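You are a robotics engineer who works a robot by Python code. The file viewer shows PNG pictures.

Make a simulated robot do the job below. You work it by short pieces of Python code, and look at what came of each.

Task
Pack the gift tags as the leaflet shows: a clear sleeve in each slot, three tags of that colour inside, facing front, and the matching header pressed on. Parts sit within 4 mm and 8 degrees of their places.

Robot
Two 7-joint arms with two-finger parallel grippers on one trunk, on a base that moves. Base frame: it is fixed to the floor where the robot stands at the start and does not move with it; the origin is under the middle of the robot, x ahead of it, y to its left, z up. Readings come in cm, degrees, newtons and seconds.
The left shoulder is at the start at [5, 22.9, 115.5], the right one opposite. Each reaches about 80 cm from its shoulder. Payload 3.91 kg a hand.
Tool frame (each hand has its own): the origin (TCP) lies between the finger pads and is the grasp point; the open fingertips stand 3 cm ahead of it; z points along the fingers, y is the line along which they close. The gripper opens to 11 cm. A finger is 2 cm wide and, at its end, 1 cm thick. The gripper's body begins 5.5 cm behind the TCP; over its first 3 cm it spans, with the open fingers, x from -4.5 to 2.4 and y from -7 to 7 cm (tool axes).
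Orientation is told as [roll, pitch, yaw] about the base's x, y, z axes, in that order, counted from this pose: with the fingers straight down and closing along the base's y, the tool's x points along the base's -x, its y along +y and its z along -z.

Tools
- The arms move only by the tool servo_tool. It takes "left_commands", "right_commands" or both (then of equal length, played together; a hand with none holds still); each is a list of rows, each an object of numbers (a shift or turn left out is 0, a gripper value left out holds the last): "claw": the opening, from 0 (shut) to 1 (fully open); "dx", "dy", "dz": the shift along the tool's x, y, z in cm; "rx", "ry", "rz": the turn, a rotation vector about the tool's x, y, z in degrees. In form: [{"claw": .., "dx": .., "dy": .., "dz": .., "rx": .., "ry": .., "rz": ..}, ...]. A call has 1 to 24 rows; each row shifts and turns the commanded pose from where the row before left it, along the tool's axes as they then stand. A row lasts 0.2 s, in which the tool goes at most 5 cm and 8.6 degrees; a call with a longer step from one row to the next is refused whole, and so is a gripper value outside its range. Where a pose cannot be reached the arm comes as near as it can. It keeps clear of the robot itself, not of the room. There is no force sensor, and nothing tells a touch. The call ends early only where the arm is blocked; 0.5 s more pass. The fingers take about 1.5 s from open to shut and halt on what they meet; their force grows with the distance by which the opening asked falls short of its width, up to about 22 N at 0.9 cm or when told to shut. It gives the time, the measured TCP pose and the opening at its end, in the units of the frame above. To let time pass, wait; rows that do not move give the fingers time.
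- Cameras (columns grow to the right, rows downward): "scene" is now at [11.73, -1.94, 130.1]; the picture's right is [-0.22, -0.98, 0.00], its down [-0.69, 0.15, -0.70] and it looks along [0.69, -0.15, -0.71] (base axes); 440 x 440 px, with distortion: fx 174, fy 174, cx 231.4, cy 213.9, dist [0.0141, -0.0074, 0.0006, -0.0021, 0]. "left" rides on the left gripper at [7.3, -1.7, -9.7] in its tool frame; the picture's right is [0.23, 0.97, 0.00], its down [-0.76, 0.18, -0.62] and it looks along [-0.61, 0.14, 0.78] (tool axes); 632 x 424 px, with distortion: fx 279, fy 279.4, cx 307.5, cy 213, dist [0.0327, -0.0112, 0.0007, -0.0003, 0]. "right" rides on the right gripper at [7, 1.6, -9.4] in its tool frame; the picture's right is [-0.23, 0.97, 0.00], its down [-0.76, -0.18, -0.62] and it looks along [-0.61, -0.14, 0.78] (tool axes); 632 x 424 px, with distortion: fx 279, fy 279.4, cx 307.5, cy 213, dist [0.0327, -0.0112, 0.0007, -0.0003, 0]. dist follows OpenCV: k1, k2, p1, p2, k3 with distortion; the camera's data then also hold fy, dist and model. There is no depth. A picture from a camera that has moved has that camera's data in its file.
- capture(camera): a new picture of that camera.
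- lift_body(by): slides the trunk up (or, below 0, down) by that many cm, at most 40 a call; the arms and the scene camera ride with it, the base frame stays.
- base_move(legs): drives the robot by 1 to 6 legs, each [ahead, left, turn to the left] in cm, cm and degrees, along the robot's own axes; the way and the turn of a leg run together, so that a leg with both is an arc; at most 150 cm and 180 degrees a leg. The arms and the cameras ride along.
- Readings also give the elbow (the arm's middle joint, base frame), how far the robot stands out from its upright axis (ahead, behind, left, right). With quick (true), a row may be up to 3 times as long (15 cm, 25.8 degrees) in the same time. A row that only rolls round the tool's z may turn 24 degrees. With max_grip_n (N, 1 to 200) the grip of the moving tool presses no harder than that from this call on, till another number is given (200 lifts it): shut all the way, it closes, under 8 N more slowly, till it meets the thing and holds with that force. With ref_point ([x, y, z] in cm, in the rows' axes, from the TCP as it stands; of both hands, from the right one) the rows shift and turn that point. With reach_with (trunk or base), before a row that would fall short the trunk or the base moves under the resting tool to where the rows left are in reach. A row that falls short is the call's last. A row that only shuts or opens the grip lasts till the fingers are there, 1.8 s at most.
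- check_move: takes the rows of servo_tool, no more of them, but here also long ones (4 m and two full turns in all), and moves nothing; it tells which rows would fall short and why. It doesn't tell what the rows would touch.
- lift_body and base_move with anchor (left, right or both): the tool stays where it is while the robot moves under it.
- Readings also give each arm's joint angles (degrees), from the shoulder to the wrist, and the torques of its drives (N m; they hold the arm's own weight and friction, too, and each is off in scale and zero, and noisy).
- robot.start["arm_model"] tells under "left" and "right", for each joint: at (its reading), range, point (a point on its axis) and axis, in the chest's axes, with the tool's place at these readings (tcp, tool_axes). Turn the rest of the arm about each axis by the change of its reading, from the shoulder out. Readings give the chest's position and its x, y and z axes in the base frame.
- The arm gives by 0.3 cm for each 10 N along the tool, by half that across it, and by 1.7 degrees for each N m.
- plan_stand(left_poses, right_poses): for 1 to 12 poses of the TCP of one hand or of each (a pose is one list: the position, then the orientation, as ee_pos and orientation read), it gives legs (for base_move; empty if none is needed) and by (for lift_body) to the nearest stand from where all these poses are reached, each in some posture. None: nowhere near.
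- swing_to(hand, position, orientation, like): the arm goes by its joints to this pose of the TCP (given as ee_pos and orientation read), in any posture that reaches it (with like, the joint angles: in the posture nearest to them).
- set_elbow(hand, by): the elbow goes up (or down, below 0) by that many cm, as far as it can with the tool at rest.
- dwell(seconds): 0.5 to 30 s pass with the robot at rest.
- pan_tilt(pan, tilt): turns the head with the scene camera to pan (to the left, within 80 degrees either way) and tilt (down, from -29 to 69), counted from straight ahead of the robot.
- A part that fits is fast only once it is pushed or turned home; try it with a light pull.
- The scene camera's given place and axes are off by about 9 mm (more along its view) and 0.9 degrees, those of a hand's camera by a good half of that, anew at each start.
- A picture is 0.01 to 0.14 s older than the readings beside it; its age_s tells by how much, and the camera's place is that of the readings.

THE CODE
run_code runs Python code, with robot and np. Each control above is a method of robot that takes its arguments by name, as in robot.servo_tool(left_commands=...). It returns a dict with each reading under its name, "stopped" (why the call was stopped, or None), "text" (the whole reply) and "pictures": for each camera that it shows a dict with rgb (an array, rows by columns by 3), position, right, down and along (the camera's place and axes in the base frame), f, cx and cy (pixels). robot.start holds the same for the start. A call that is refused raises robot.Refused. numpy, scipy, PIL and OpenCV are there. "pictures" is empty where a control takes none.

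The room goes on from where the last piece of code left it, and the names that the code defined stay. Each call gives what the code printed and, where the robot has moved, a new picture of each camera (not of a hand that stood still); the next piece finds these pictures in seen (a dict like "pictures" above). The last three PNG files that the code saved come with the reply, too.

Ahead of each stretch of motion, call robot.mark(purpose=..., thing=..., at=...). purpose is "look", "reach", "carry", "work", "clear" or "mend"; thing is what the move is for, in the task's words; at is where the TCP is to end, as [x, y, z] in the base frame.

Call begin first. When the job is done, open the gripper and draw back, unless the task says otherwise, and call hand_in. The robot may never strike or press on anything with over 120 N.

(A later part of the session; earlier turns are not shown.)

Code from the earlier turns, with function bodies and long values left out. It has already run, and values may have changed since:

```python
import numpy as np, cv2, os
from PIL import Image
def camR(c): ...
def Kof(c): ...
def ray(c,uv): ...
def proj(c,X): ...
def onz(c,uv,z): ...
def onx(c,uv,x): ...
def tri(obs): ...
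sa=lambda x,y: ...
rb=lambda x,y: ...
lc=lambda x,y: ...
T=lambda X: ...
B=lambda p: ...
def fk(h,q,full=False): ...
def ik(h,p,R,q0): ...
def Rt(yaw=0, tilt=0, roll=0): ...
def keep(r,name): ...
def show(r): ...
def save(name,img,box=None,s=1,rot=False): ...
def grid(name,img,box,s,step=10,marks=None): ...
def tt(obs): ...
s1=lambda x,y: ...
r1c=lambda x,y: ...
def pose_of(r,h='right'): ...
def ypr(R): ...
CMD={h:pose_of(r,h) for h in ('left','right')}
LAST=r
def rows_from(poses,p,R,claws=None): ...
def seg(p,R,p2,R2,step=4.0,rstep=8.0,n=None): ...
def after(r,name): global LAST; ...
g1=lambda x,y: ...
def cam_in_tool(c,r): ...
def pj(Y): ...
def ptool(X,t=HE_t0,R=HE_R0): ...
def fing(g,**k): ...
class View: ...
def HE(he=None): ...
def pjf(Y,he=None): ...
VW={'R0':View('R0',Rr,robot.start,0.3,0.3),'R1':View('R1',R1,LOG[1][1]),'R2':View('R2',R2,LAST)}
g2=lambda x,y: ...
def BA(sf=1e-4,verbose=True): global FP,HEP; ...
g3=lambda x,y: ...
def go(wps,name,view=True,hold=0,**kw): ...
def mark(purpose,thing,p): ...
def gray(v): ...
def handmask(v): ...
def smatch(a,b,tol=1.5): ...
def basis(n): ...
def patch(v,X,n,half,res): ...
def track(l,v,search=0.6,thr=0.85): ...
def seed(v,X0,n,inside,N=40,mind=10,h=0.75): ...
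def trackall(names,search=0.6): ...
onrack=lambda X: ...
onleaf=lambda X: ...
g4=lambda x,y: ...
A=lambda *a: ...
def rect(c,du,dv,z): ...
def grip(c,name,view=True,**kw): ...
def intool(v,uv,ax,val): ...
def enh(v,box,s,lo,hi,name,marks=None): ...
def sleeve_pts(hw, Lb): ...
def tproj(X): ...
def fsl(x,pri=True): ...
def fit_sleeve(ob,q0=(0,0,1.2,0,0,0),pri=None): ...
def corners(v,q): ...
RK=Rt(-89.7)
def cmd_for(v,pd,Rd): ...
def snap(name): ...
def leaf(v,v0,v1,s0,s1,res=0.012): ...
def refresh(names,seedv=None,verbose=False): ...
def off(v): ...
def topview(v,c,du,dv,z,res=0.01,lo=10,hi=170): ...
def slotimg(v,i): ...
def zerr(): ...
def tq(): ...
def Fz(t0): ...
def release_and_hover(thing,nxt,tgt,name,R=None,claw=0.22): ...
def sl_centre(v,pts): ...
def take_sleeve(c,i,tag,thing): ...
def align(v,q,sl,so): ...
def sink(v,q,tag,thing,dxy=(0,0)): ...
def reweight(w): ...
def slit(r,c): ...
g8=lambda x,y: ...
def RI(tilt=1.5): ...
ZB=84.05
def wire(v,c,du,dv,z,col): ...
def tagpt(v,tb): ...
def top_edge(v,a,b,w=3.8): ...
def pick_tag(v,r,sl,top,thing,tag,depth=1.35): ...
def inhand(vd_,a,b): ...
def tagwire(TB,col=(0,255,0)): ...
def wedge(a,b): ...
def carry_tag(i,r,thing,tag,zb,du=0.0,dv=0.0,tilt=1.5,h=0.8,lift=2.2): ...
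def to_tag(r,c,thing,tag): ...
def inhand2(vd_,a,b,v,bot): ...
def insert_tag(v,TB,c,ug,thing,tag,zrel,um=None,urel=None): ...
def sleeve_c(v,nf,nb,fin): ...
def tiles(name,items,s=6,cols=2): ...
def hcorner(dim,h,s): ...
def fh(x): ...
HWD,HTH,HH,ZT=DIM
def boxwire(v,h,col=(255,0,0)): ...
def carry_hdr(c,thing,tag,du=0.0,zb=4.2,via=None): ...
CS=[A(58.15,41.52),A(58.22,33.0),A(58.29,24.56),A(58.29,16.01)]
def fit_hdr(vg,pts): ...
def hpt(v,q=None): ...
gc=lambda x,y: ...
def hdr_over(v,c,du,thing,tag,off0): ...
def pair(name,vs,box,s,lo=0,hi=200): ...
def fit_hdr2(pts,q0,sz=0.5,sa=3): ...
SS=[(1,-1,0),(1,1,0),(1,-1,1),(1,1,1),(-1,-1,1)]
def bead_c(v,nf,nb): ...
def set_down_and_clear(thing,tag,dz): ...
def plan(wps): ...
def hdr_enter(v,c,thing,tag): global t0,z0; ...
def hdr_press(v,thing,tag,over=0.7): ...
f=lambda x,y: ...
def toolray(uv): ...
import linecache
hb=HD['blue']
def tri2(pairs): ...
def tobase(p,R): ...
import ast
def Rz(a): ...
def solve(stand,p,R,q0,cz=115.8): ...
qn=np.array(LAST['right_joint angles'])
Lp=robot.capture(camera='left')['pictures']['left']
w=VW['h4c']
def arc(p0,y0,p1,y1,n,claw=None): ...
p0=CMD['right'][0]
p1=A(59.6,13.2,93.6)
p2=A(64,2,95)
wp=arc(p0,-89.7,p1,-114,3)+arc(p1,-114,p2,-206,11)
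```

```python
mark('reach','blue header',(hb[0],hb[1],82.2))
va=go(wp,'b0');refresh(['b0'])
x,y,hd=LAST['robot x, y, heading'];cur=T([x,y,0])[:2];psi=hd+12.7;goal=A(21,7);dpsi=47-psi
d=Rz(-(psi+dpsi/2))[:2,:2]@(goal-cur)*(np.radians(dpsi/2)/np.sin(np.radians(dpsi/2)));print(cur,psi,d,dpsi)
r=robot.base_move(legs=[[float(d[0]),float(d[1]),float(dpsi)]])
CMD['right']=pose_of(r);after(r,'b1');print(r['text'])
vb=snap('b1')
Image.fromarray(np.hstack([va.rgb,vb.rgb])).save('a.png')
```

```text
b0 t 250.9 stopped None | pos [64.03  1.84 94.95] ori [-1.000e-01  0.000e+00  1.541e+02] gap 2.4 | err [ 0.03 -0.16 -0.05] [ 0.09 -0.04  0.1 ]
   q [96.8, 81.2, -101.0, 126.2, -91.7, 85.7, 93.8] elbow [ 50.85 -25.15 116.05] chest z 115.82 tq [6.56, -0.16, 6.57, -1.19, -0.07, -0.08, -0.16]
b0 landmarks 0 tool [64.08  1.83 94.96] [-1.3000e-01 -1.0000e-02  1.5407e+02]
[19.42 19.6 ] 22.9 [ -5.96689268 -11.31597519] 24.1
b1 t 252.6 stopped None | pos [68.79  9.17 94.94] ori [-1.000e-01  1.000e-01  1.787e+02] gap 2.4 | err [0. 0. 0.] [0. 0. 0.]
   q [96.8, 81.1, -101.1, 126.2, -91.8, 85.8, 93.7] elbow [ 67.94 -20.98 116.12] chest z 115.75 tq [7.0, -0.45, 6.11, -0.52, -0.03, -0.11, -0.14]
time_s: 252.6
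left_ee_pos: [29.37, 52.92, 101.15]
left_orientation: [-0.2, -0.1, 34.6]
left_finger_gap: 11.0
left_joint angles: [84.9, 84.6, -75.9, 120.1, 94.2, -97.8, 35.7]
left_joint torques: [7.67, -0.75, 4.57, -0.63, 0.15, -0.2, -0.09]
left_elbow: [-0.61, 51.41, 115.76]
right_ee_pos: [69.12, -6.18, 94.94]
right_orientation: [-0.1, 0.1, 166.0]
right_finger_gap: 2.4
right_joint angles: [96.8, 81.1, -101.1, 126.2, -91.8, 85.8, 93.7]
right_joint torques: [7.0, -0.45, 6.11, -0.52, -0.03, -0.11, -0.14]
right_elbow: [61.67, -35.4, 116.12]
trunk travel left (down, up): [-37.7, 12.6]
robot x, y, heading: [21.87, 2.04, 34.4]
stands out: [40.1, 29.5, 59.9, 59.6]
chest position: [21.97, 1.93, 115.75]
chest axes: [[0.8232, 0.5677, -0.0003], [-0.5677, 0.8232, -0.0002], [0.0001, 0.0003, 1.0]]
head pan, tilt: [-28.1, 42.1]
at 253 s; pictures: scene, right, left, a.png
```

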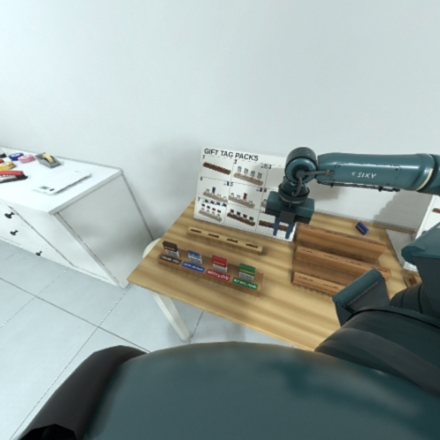

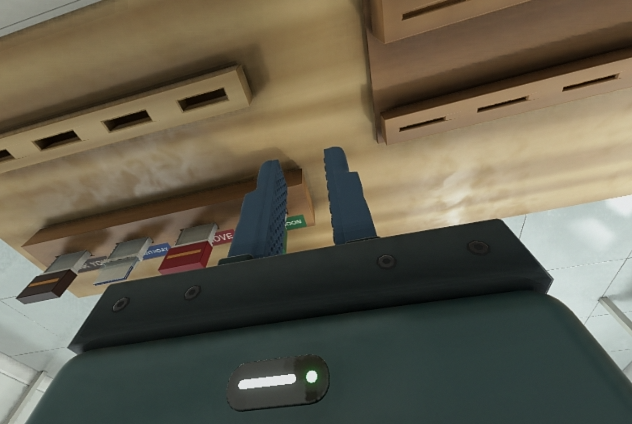

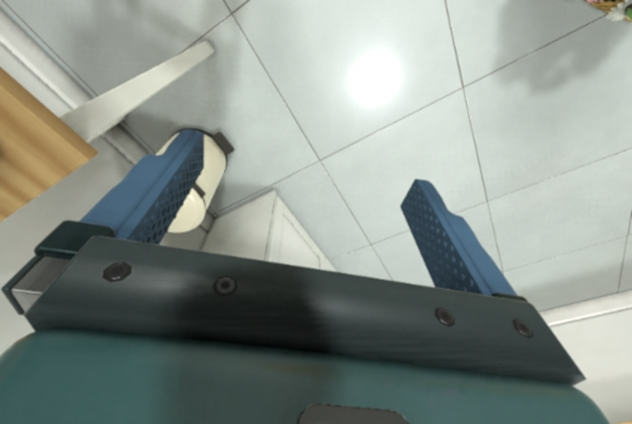

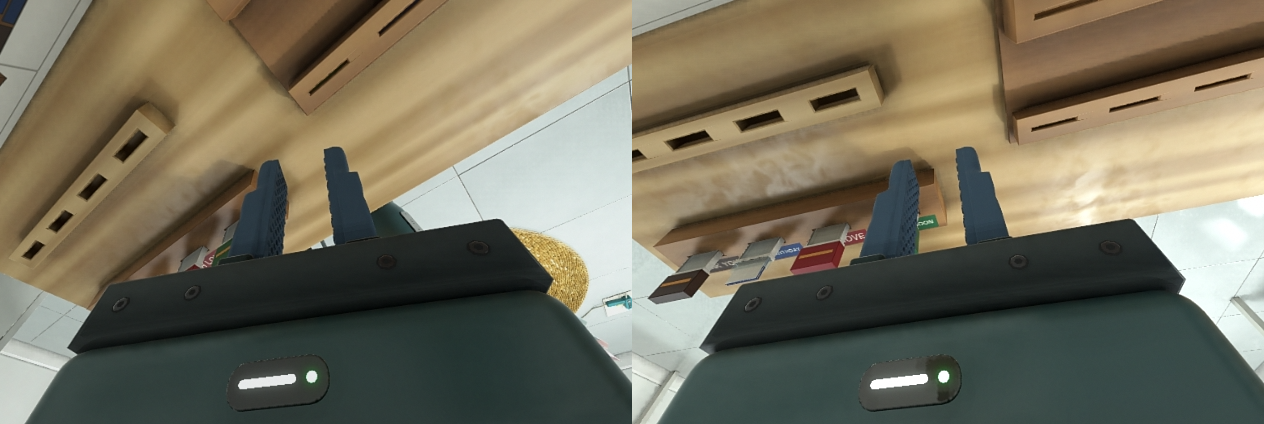

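```python
def shiftat(w0,w1,X,half=2.0,search=1.2,res=0.03):
    n=A(0,0,1.);a=patch(w0,X,n,half,res);b=patch(w1,X,n,half+search,res)
    if a is None or b is None: return None
    M=cv2.matchTemplate(b,a,cv2.TM_CCOEFF_NORMED);j,i=np.unravel_index(M.argmax(),M.shape);c=(M.shape[0]-1)/2
    _,e1_,e2_=basis(n);return ((i-c)*res*e1_+(j-c)*res*e2_).round(2),round(float(M.max()),2)
print(va.on((130,147),2,80.0),vb.on((203,100),2,80.),va.on((330,78),2,80.5),vb.on((422,125),2,80.5))
for nm in ('b0','t10h','t10d','t4h'):
    for X in (A(63.9,-0.9,80.5),A(63.9,-7.5,80.5)):
        print(nm,X,shiftat(VW[nm],vb,X,2.2))
for z in (79.5,80,80.5):
  for X in (A(71,17.7,z),A(71,25,z)):
    print(X,shiftat(va,vb,X,2.2))
for c,col in ((CS[2],0),(CS[0],0)): pass
mk=[wire(vb,CS[i],HTH,HWD,ZB+HH,(0,255,0)) for i in (0,2)]
enh(vb,(0,200,230,320),5,0,220,'a.png',marks=mk)
```

```text
[71.41651421 17.80464095 80.        ] [71.20824313 17.72547123 80.        ] [64.3420533  -1.16499996 80.5       ] [64.28316135 -0.97293568 80.5       ]
b0 [63.9 -0.9 80.5] (array([-0.09,  0.15,  0.  ]), 0.98)
b0 [63.9 -7.5 80.5] None
t10h [63.9 -0.9 80.5] None
t10h [63.9 -7.5 80.5] None
t10d [63.9 -0.9 80.5] None
t10d [63.9 -7.5 80.5] None
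t4h [63.9 -0.9 80.5] None
t4h [63.9 -7.5 80.5] None
[71.  17.7 79.5] (array([-0.33, -0.15,  0.  ]), 0.94)
[71.  25.  79.5] (array([-0.36, -0.15,  0.  ]), 0.94)
[71.  17.7 80. ] (array([-0.21,  0.06,  0.  ]), 0.94)
[71. 25. 80.] (array([-0.24,  0.03,  0.  ]), 0.95)
[71.  17.7 80.5] (array([-0.09,  0.27,  0.  ]), 0.95)
[71.  25.  80.5] (array([-0.12,  0.3 ,  0.  ]), 0.95)
at 253 s; pictures: a.png
```

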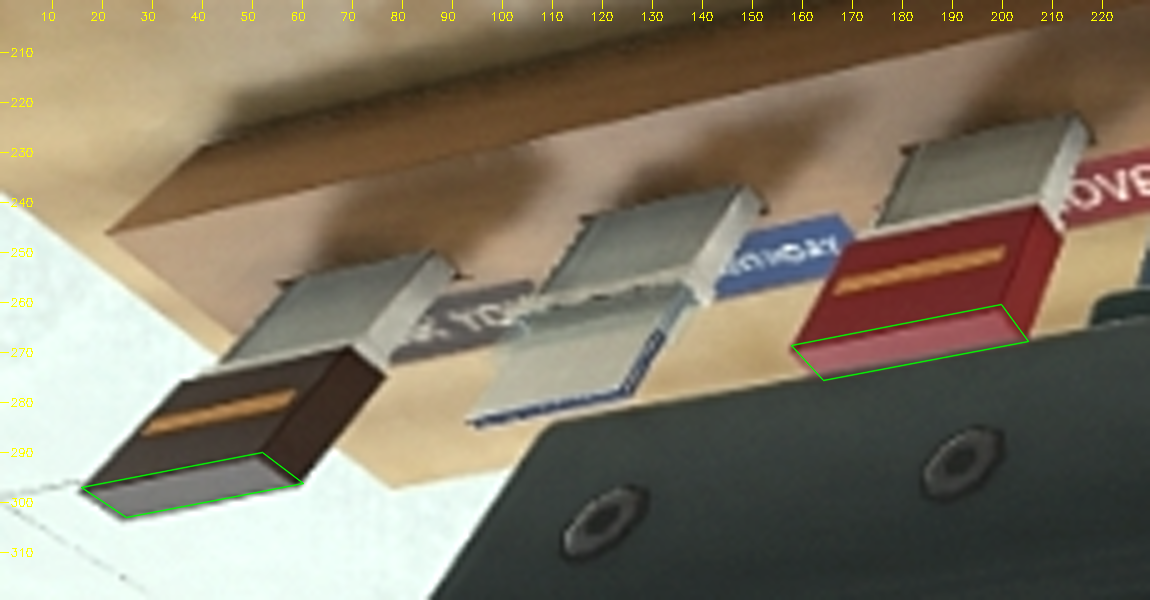

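```python
p0=CMD['right'][0];y0=ypr(CMD['right'][1])[2]-360;yb=hb[2]-360
p1=A(90.5,-17.6,90.3);p2=A(hb[0]-0.2,hb[1]+0.1,87.0);hov=A(hb[0],hb[1],85.4)
wp=arc(p0,y0,p1,-308,15)+arc(p1,-308,p2,yb,3)+[dict(p=hov,n=1)]
txt=plan(wp);print(txt)
print(plan(wp+[dict(p=A(hb[0],hb[1],82.1),n=1)]))
if txt.strip()=='every row is in reach':
    v=go(wp,'h2h');print(v.tool()[0],off(v))
    enh(v,(262,85,342,215),8,0,200,'a.png',marks=boxwire(v,hb))
```

```text
every row is in reach
every row is in reach
h2h t 257.0 stopped None | pos [ 95.22 -22.18  85.3 ] ori [ 0.   0.1 28.9] gap 2.4 | err [-0.07 -0.08 -0.1 ] [-0.05  0.09 -0.29]
   q [79.5, 84.3, -108.8, 45.4, -69.2, 68.9, 155.7] elbow [ 66.95 -22.55 114.41] chest z 116.05 tq [5.67, 3.35, 4.37, -3.52, -0.02, -0.1, -0.18]
[ 95.18869224 -22.1820373   85.31978345] [-0.0982217  -0.07829297 -0.08021655]
at 257 s; pictures: scene, right, a.png
```

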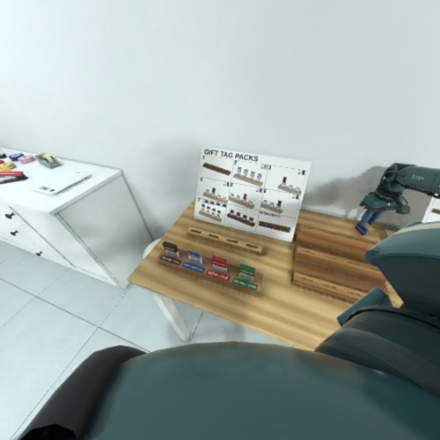

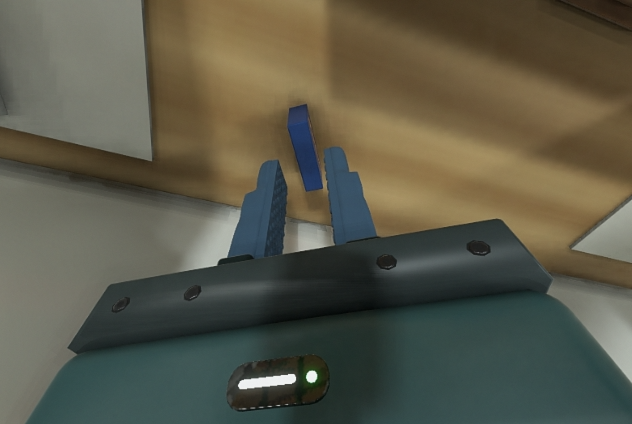

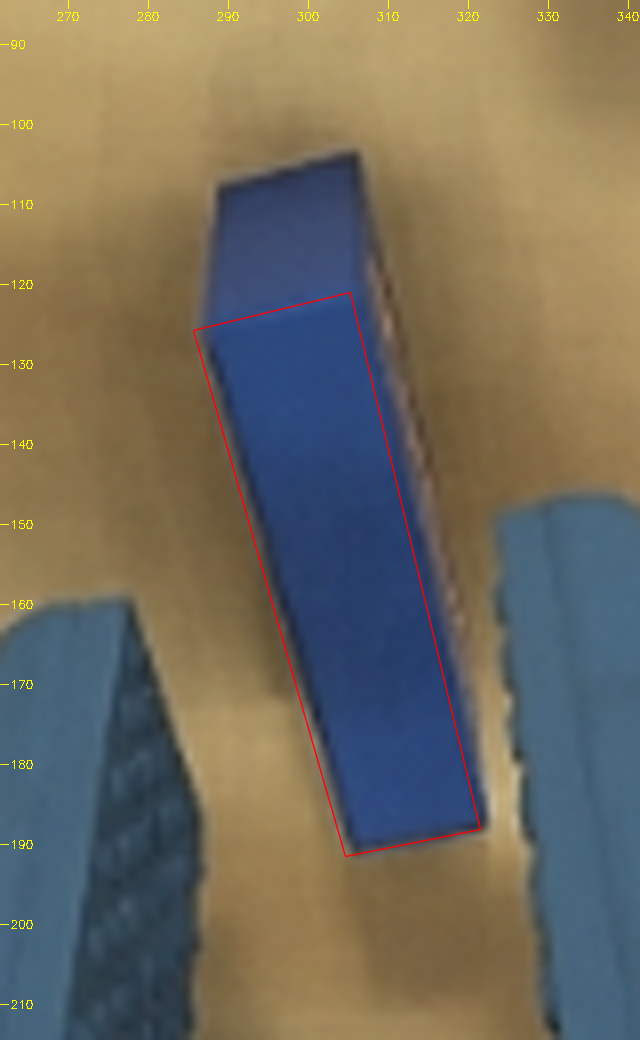

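```python
tgt=A(95.25,-22.06,82.1)
t0=tq()
v=go([dict(p=tgt-off(v)*A(.7,.7,.5),R=Rt(hb[2]+0.2),n=3)],'h2d');print(v.tool()[0],Fz(t0))
assert abs(v.tool()[0][2]-82.1)<0.25
vg=grip(0,'h2g')
gd=enh(vg,(272,105,332,240),8,0,200,'b.png')
```

```text
h2d t 258.0 stopped None | pos [ 95.34 -21.86  81.88] ori [-0.   0.1 29. ] gap 2.4 | err [ 0.02  0.15 -0.26] [-0.05  0.09 -0.39]
   q [72.3, 80.3, -110.2, 40.8, -61.6, 64.1, 152.6] elbow [ 67.89 -21.09 113.35] chest z 116.05 tq [6.69, 5.28, 3.56, -3.52, -0.07, 0.0, -0.13]
[ 95.30918162 -21.89610225  81.90302217] -3.2893628438017406
h2g t 258.8 stopped None | pos [ 95.23 -22.03  81.96] ori [-0.   0.1 29. ] gap 1.07 | err [-0.09 -0.03 -0.18] [-0.05  0.09 -0.39]
   q [72.2, 80.2, -110.2, 40.4, -61.4, 64.2, 152.4] elbow [ 67.98 -21.26 113.1 ] chest z 116.05 tq [6.54, 5.64, 3.84, -3.56, 0.0, -0.08, -0.12]
at 259 s; pictures: scene, right, b.png
```

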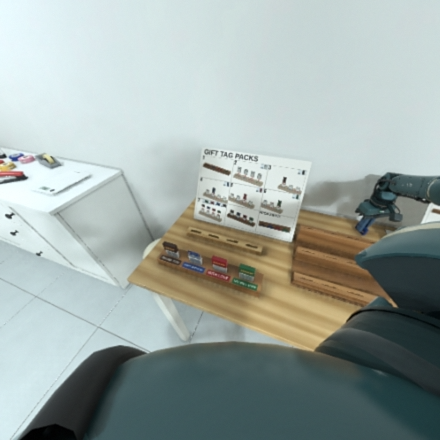

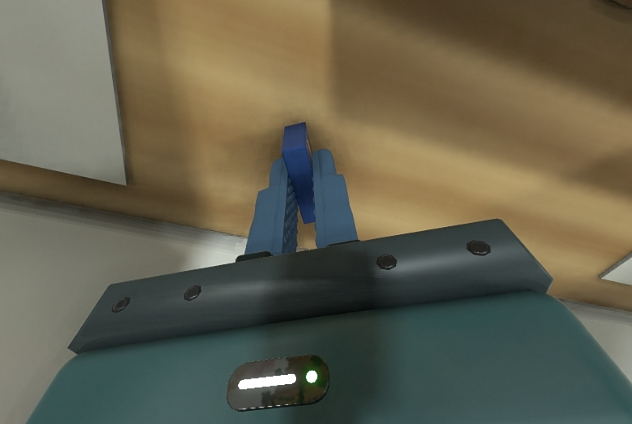

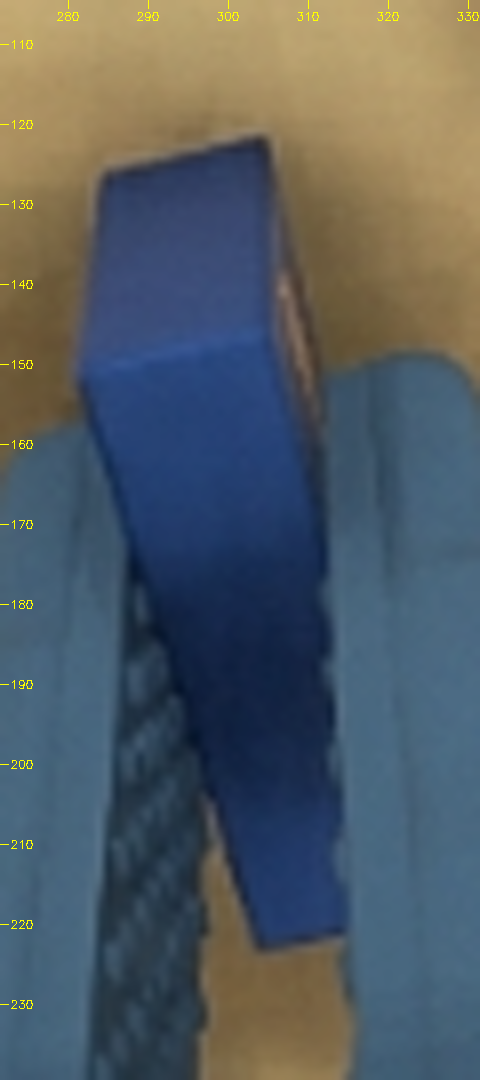

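```python
from scipy.interpolate import PchipInterpolator
p0=CMD['right'][0];y0=hb[2]+0.2-360
tgt=A(CS[1][0]-0.05,CS[1][1],87.3+4.1)
key=np.array([p0+A(0,0,2.6),A(93.2,-20.2,88.6),A(89.5,-16.6,91.3),A(71,3,93.5),A(61,21,93.4),A(58.3,31,93.0)])
def path(n):
    s=np.r_[0,np.cumsum(np.linalg.norm(np.diff(key,axis=0),axis=1))];sp_=PchipInterpolator(s,key)
    return [dict(p=key[0],n=1)]+[dict(p=sp_(s[-1]*(i+1)/n),R=Rt(y0+(-89.7-y0)*(i+1)/n),n=1) for i in range(n)]+[dict(p=tgt,R=RK,n=2)]
wp=path(21);print(plan(wp))
mark('carry','blue header',tgt)
try:
    v=go(wp,'h2p')
except robot.Refused as e:
    print('refused',e)
    wp=path(29)
    go(wp[:16],'h2m',view=False);v=go(wp[16:],'h2p')
refresh(['h2p']);print(off(v))
e1=enh(v,(272,75,332,240),7,0,220,'a.png')
e2=enh(v,(280,80,320,130),16,20,220,'b.png')
```

```text
every row is in reach
refused row 2 steps farther than a row can; nothing moved
h2m t 262.4 stopped None | pos [72.43  1.15 93.35] ori [-1.000e-01  0.000e+00  1.542e+02] gap 1.07 | err [ 0.17 -0.15 -0.14] [ 0.09 -0.04  0.2 ]
   q [85.0, 95.9, -92.3, 124.4, -93.6, 83.5, 101.7] elbow [ 63.2  -27.05 115.8 ] chest z 115.74 tq [4.55, 2.2, 6.09, -0.81, 0.09, -0.16, -0.2]
h2p t 266.1 stopped None | pos [58.16 32.97 91.37] ori [  0.1  -0.1 -89.5] gap 1.07 | err [-0.01 -0.03 -0.03] [-0.1 -0.1  0.2]
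   q [87.3, 30.1, -96.4, 100.0, -93.5, 82.8, 27.0] elbow [ 70.44   5.62 114.07] chest z 115.78 tq [13.66, 0.95, 7.11, -0.44, -0.09, -0.15, -0.06]
h2p landmarks 16 tool [58.18 33.02 91.34] [-0.000e+00 -6.000e-02 -8.951e+01]
[ 0.00541214  0.02436532 -0.05877912]
at 266 s; pictures: scene, right, a.png, b.png
```

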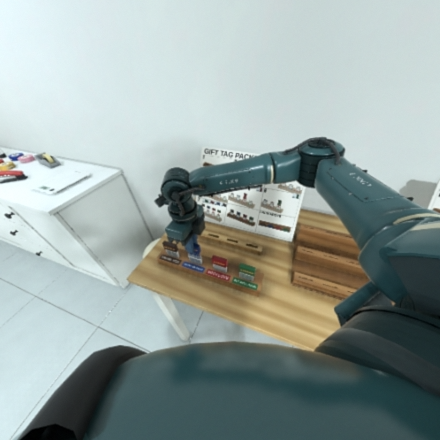

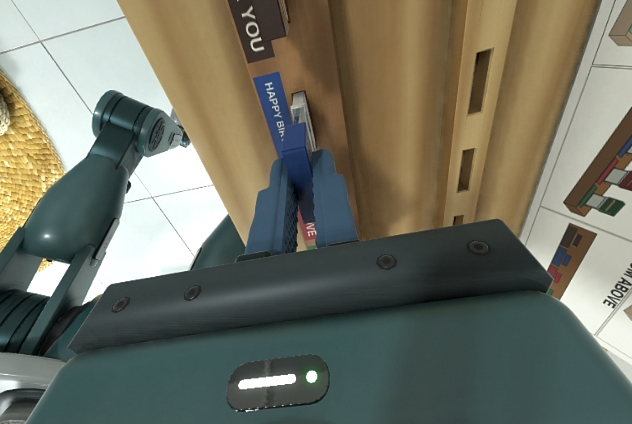

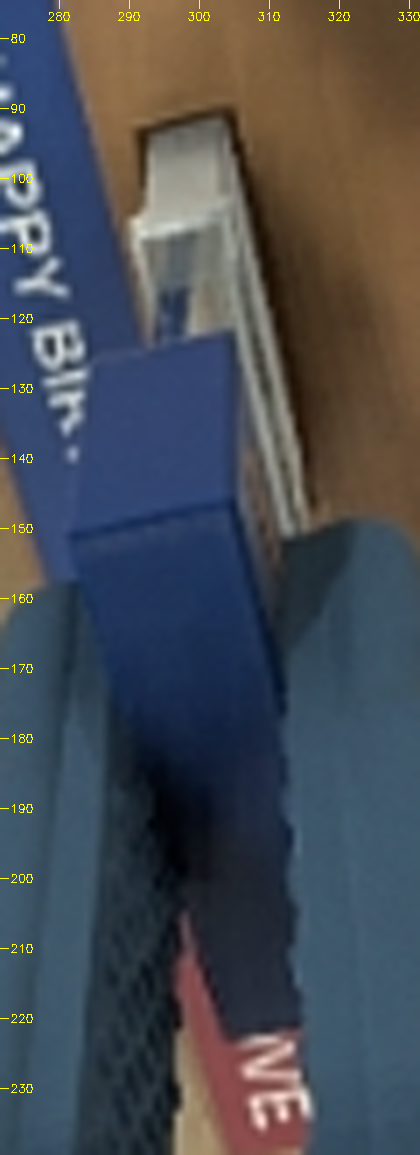

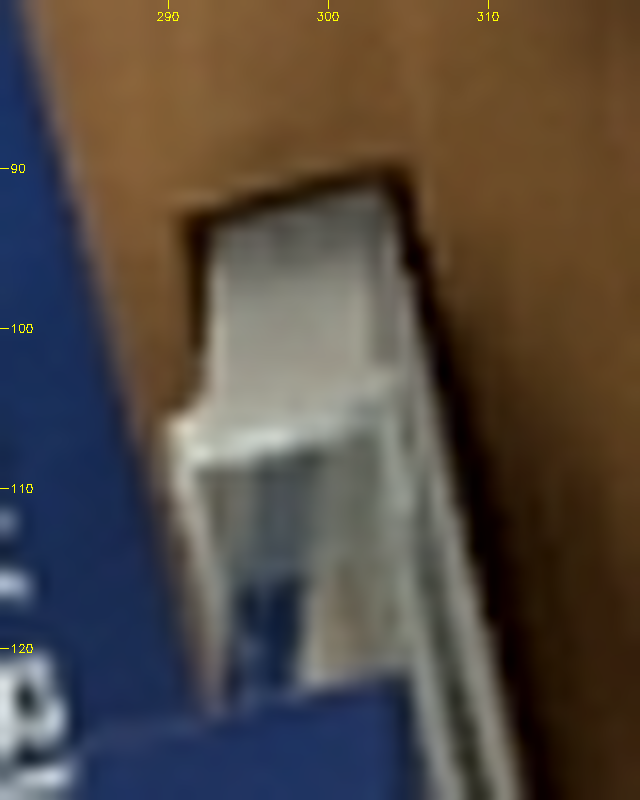

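```python
QH=fit_hdr(vg,list(zip(SS,[gd(102,174),gd(268,135),e1(71,537),e1(234,501),gd(255,951)])))
print(hpt(v).round(2));c=bead_c(v,e2(165,420),e2(402,365))
assert np.abs(c-CS[1]).max()<0.12
v=hdr_over(v,c,-0.05,'blue header','h2',A(0.0,-0.02,-0.06))
fp=pair('a.png',[VW['h2p'],v],(270,85,330,235),8,0,190)
```

```text
header [-0.01 -0.01  4.06 -0.02  0.1   0.27] sd [0.02 0.01 0.05 0.26 0.19 0.23] zb 4.05 res [ 0.3 -0.  -0.2  0.3 -0.3 -0.2  0.2 -0.1  0.2  0.1  0.   0.3 -0.   0.2
 -0.1]
[58.17 33.01 87.28]
bead [[57.73, 35.17, 83.65], [58.71, 35.18, 83.65]] centre [58.22 32.98]
correction [ 0.   -0.01 -1.73]
h2q t 267.1 stopped None | pos [58.29 32.93 89.59] ori [  0.1  -0.2 -89.6] gap 1.07 | err [ 0.11 -0.06 -0.08] [-0.2 -0.1  0.1]
   q [85.7, 30.0, -97.3, 99.5, -95.1, 81.3, 27.0] elbow [ 70.2    5.97 113.54] chest z 115.78 tq [13.61, 0.29, 6.93, -0.6, -0.1, -0.13, -0.11]
h2q landmarks 13 tool [58.21 32.92 89.76] [  0.    -0.15 -89.59]
at [58.2 32.9 85.7] F 0.3 z -0.05
at 267 s; pictures: scene, right, a.png
```

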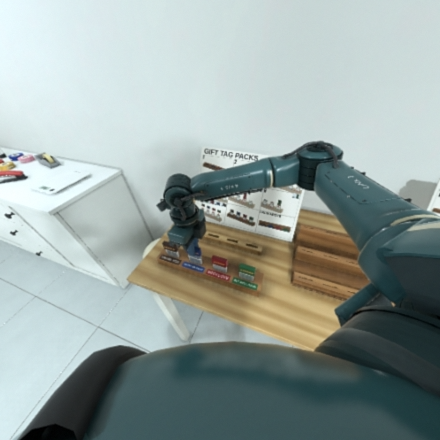

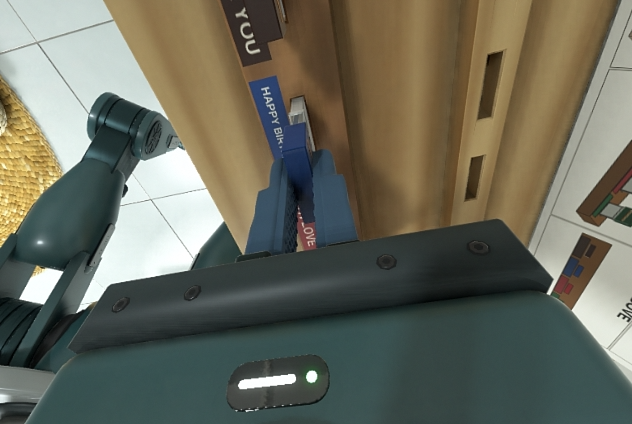

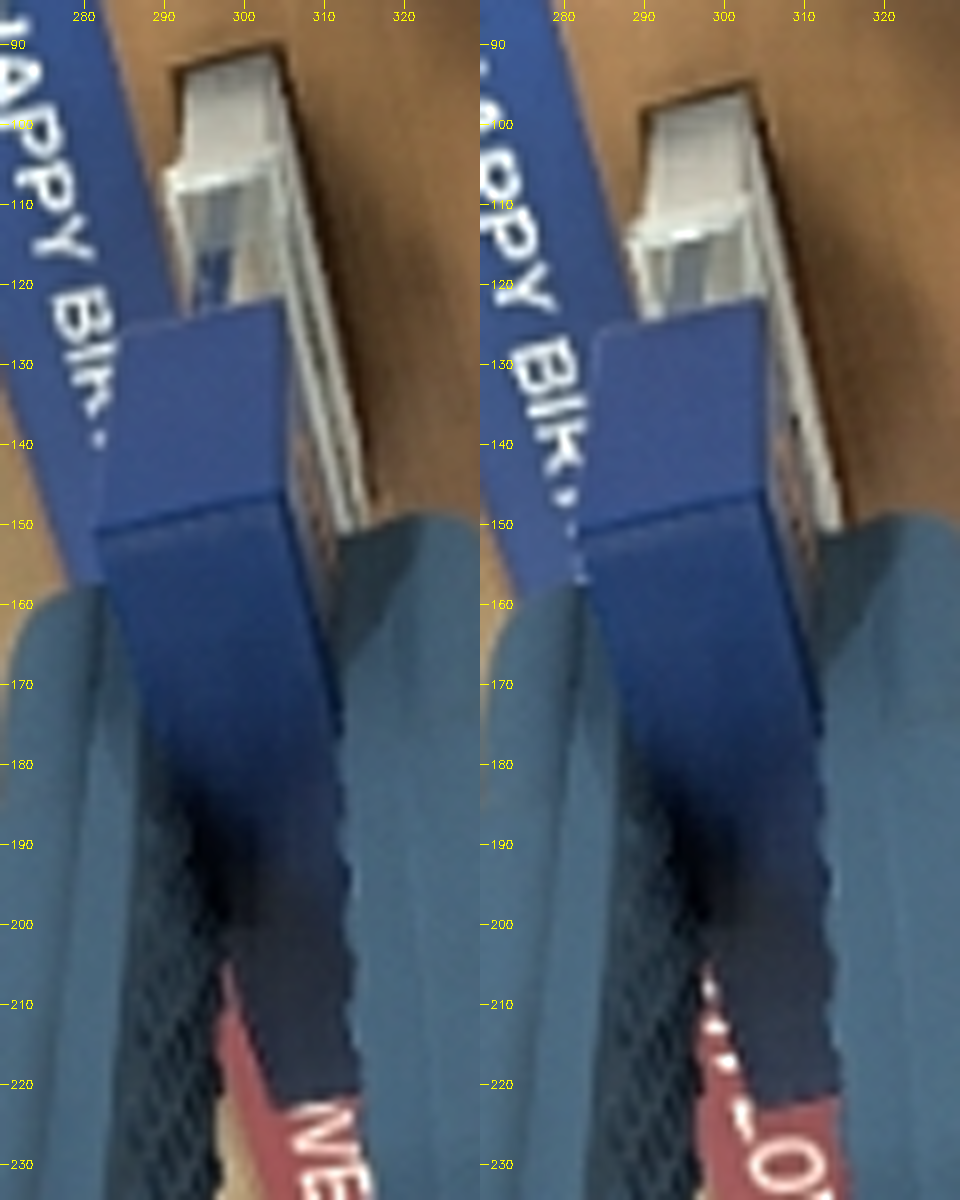

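```python
c=bead_c(v,fp(627,223),fp(755,193))
assert np.abs(c-CS[1]).max()<0.09
v=hdr_enter(v,c,'blue header','h2')
fp=pair('a.png',[VW['h2q'],v],(270,85,330,235),8,0,190)
```

```text
bead [[57.73, 35.19, 83.65], [58.72, 35.19, 83.65]] centre [58.23 32.99]
[ 0.03  0.09 -0.8 ]
h2i t 268.4 stopped None | pos [58.29 33.04 88.89] ori [  0.1  -0.1 -89.6] gap 1.07 | err [ 0.1  -0.02  0.03] [-0.1 -0.1  0.1]
   q [84.9, 29.8, -97.7, 99.0, -95.9, 80.6, 26.9] elbow [ 70.21   5.8  113.08] chest z 115.78 tq [13.01, 0.96, 6.91, -0.51, -0.05, -0.04, -0.12]
h2i landmarks 12 tool [58.2  32.99 88.88] [-1.000e-02 -4.000e-02 -8.957e+01]
at [58.19 32.98 84.82] F 1.0 z 0.1
at 268 s; pictures: scene, right, a.png
```

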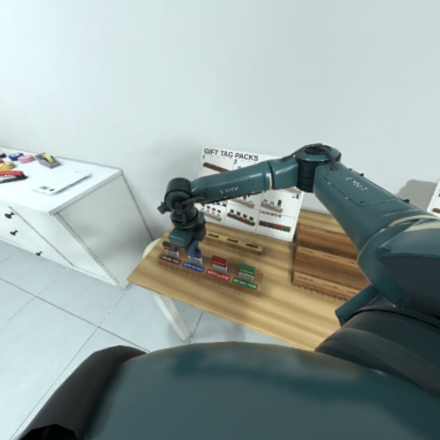

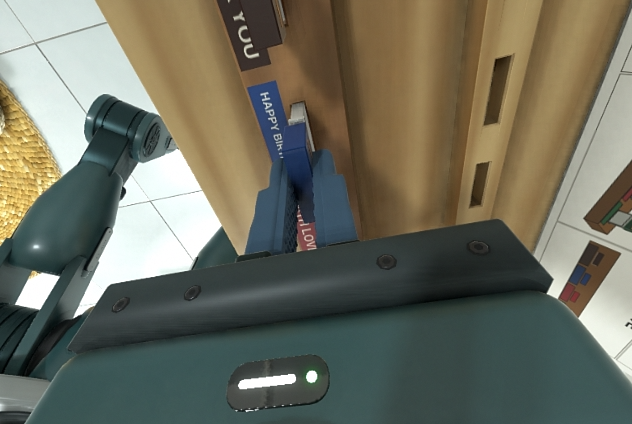

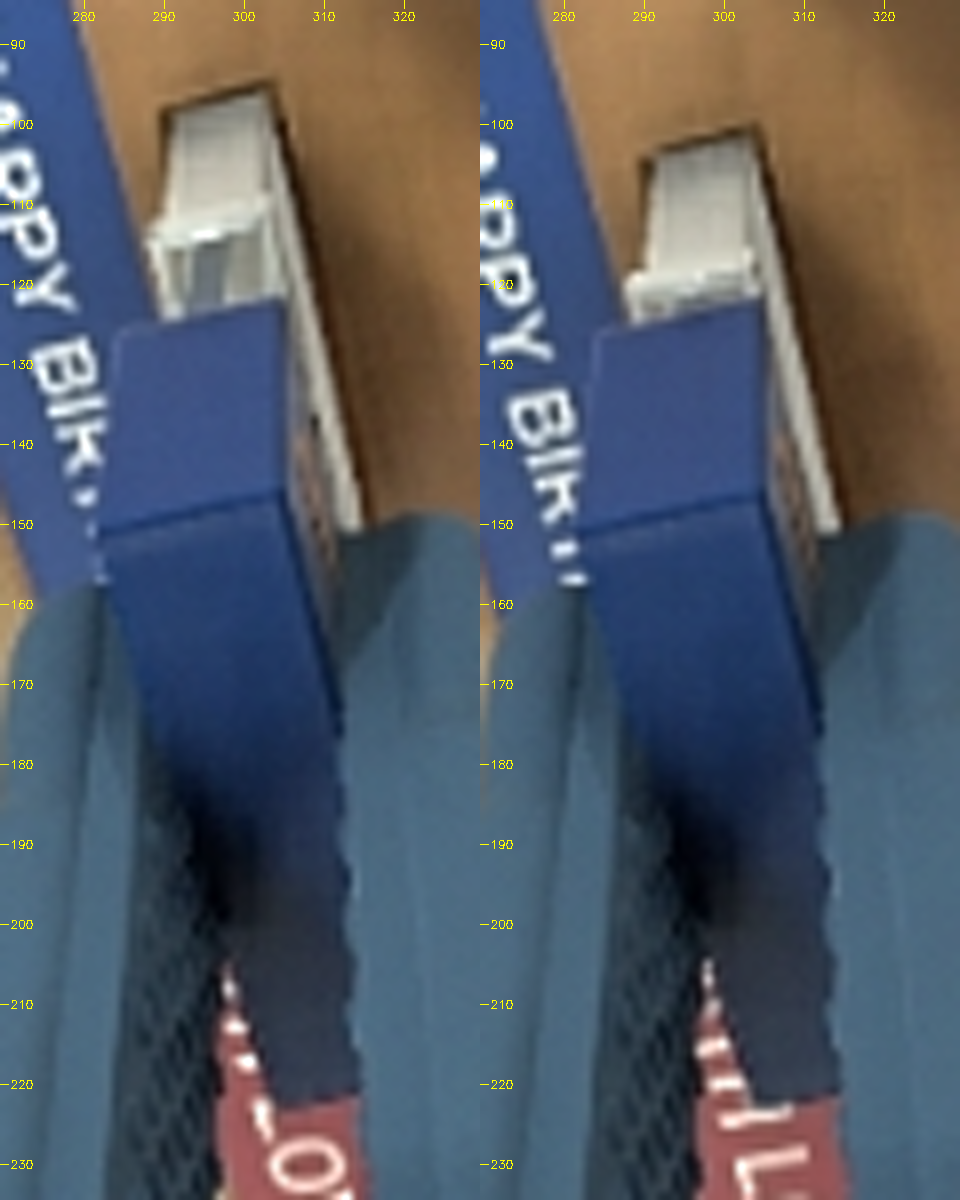

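```python
a,v=hdr_press(v,'blue header','h2')
fp=pair('a.png',[VW['h2i'],a,v],(275,92,320,160),8,0,190)
```

```text
h2u t 269.5 stopped None | pos [58.38 33.08 88.05] ori [  0.2  -0.1 -89.6] gap 1.07 | err [0.18 0.02 0.65] [-0.1 -0.2  0.1]
   q [84.0, 29.5, -98.1, 98.4, -96.9, 79.9, 26.8] elbow [ 69.91   5.92 112.74] chest z 115.84 tq [7.36, -0.03, 2.33, -1.37, -0.32, -0.71, -0.15]
h2u landmarks 10 tool [58.2  32.99 88.11] [ 9.000e-02 -4.000e-02 -8.959e+01]
pressed [58.2  32.98 84.05] F 15.3
h2v t 270.6 stopped None | pos [58.42 32.92 88.57] ori [ -0.3   0.1 -89.6] gap 1.07 | err [ 0.23 -0.14 -0.08] [0.1 0.3 0.1]
   q [84.5, 30.0, -97.6, 99.0, -96.2, 80.3, 26.7] elbow [ 69.88   5.9  113.09] chest z 115.74 tq [13.57, 1.33, 6.95, -0.65, -0.01, 0.28, -0.15]
h2v landmarks 11 tool [58.34 32.95 88.65] [ -0.29   0.12 -89.61]
pulled [58.31 32.95 84.59] F 0.1
at 271 s; pictures: scene, a.png
```

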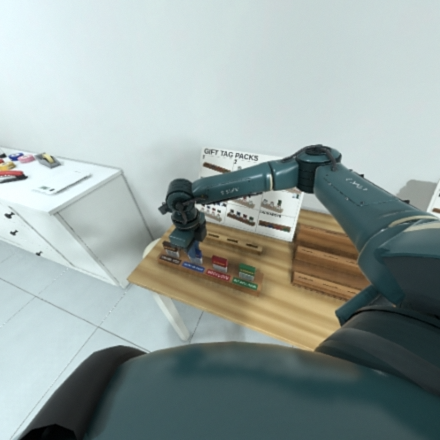

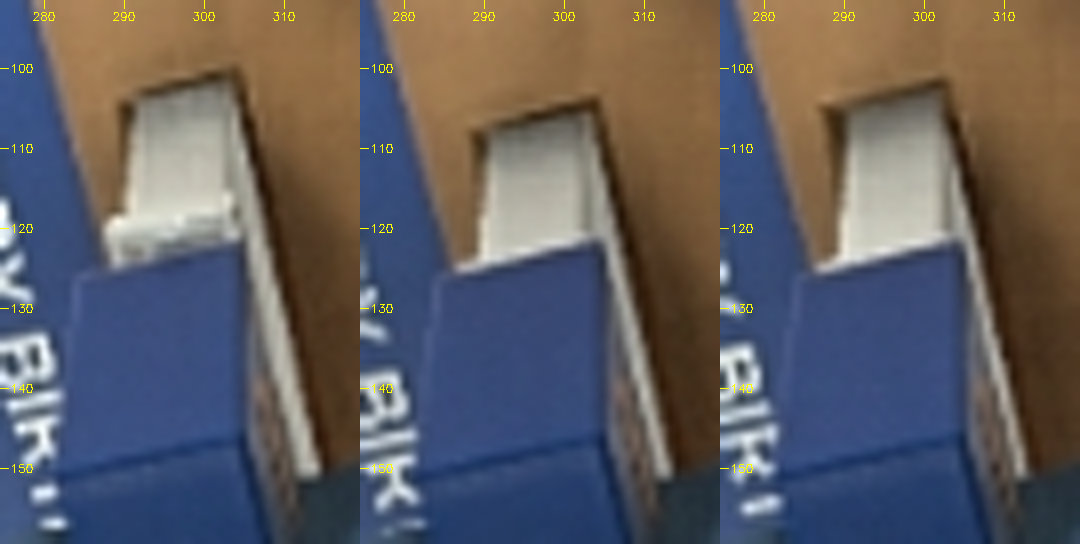

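```python
p0=CMD['right'][0]
go([dict(p=p0+A(-0.1,0.03,-0.6),n=2)],'h2w',view=False);print('F',Fz(t0))
p0=CMD['right'][0];end=A(51,35,100)
mark('clear','blue header',end)
grip(0.22,'h2o',view=False)
v=go([dict(p=A(p0[0],p0[1],92.0),step=1.6),dict(p=A(57,33.3,95),claw=1.0,n=1),dict(p=end,R=Rt(-70),claw=1.0,n=4)],'fin')
refresh(['fin'])
mk=[wire(v,CS[i],HTH,HWD,ZB+HH,(0,255,0)) for i in range(4)]
P=v.proj(np.array([[58.2,c[1],z] for c in CS for z in (81,87)]));print(P.round(0))
x0,y0=np.maximum(P.min(0)-45,0).astype(int);x1,y1=np.minimum(P.max(0)+45,[632,424]).astype(int)
enh(v,(x0,y0,x1,y1),4,0,220,'a.png',marks=mk)
```

```text
h2w t 271.3 stopped None | pos [58.07 33.01 88.04] ori [  0.    0.  -89.6] gap 1.07 | err [-0.02 -0.09 -0.01] [0.  0.  0.1]
   q [84.0, 29.7, -97.9, 98.7, -96.8, 80.0, 26.9] elbow [ 69.8    5.94 112.35] chest z 115.75 tq [12.1, 0.23, 5.98, -0.72, 0.02, 0.06, -0.17]
F 3.505670586891339
h2o t 271.9 stopped None | pos [58.31 32.88 87.91] ori [  0.    0.  -89.6] gap 2.42 | err [ 0.21 -0.21 -0.14] [0.  0.  0.1]
   q [83.9, 29.7, -98.0, 98.7, -96.9, 79.9, 26.9] elbow [ 69.8    5.95 112.54] chest z 115.75 tq [13.2, 0.57, 6.6, -0.64, 0.01, -0.02, -0.13]
fin t 274.0 stopped None | pos [ 51.17  34.82 100.05] ori [  0.2   0.2 -69.7] gap 10.97 | err [ 0.17 -0.18  0.05] [ 0.26 -0.12  0.3 ]
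   q [94.6, 21.2, -90.1, 102.3, -85.7, 90.6, 18.2] elbow [ 68.3   10.12 118.81] chest z 116.19 tq [13.29, 1.27, 6.45, -1.89, -0.01, -0.11, -0.13]
fin landmarks 43 tool [ 51.11  34.8  100.07] [  0.22   0.13 -69.82]
[[392.  19.]
 [413.  26.]
 [367. 116.]
 [379. 140.]
 [349. 183.]
 [357. 212.]
 [336. 233.]
 [341. 264.]]
at 274 s; pictures: scene, right, a.png
```

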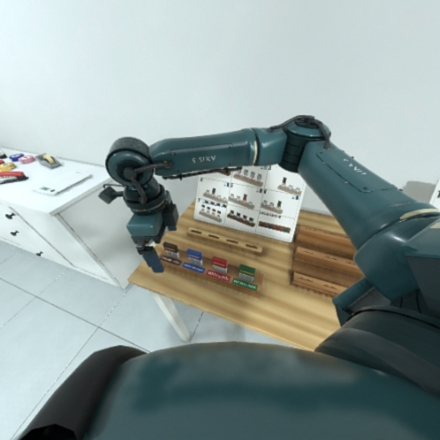

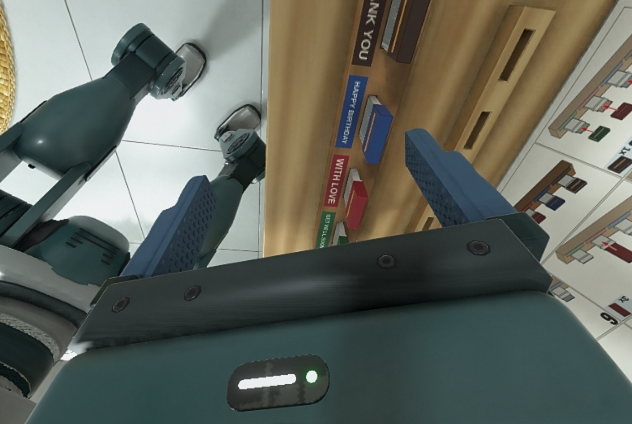

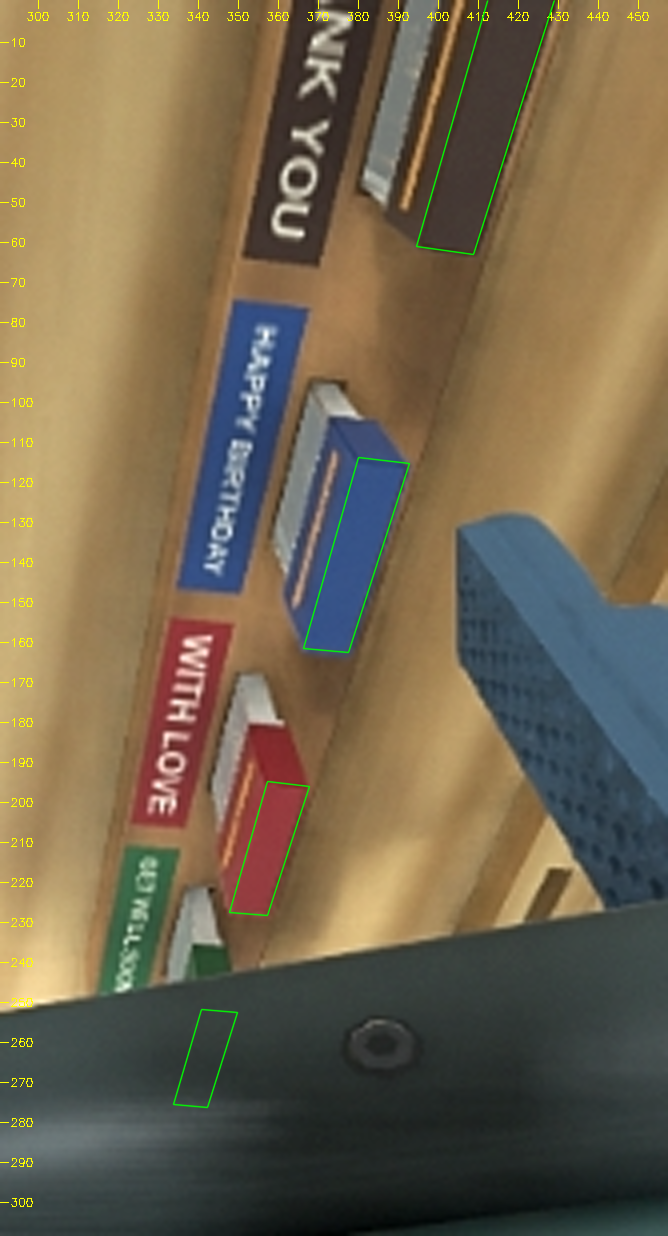

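```python
im=robot.capture(camera='scene')['pictures']['scene']['rgb']
Image.fromarray(im[200:320,140:400]).resize((1300,600),Image.BICUBIC).save('a.png')
w=VW['R1'];Image.fromarray(np.rot90(w.rgb[100:290,130:430],2)).resize((1200,760),Image.BICUBIC).save('b.png')
```

```text
at 274 s; pictures: a.png, b.png
```

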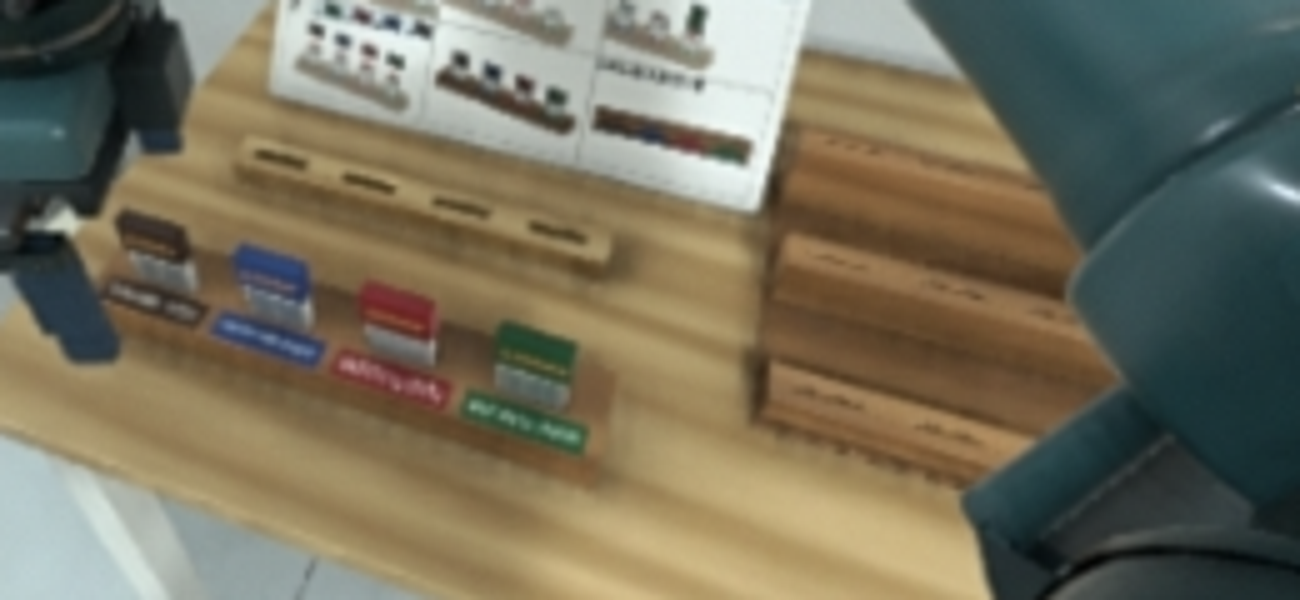

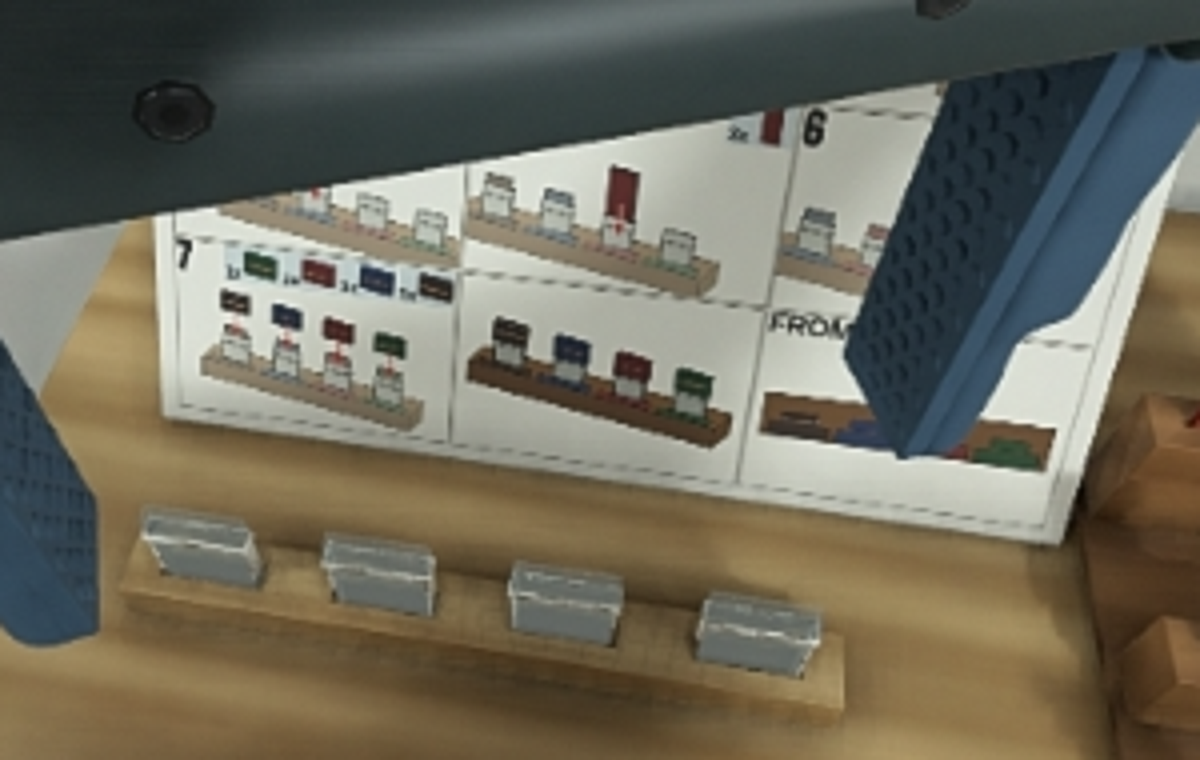

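Request:
hand_in()

```text
Handed in.
```

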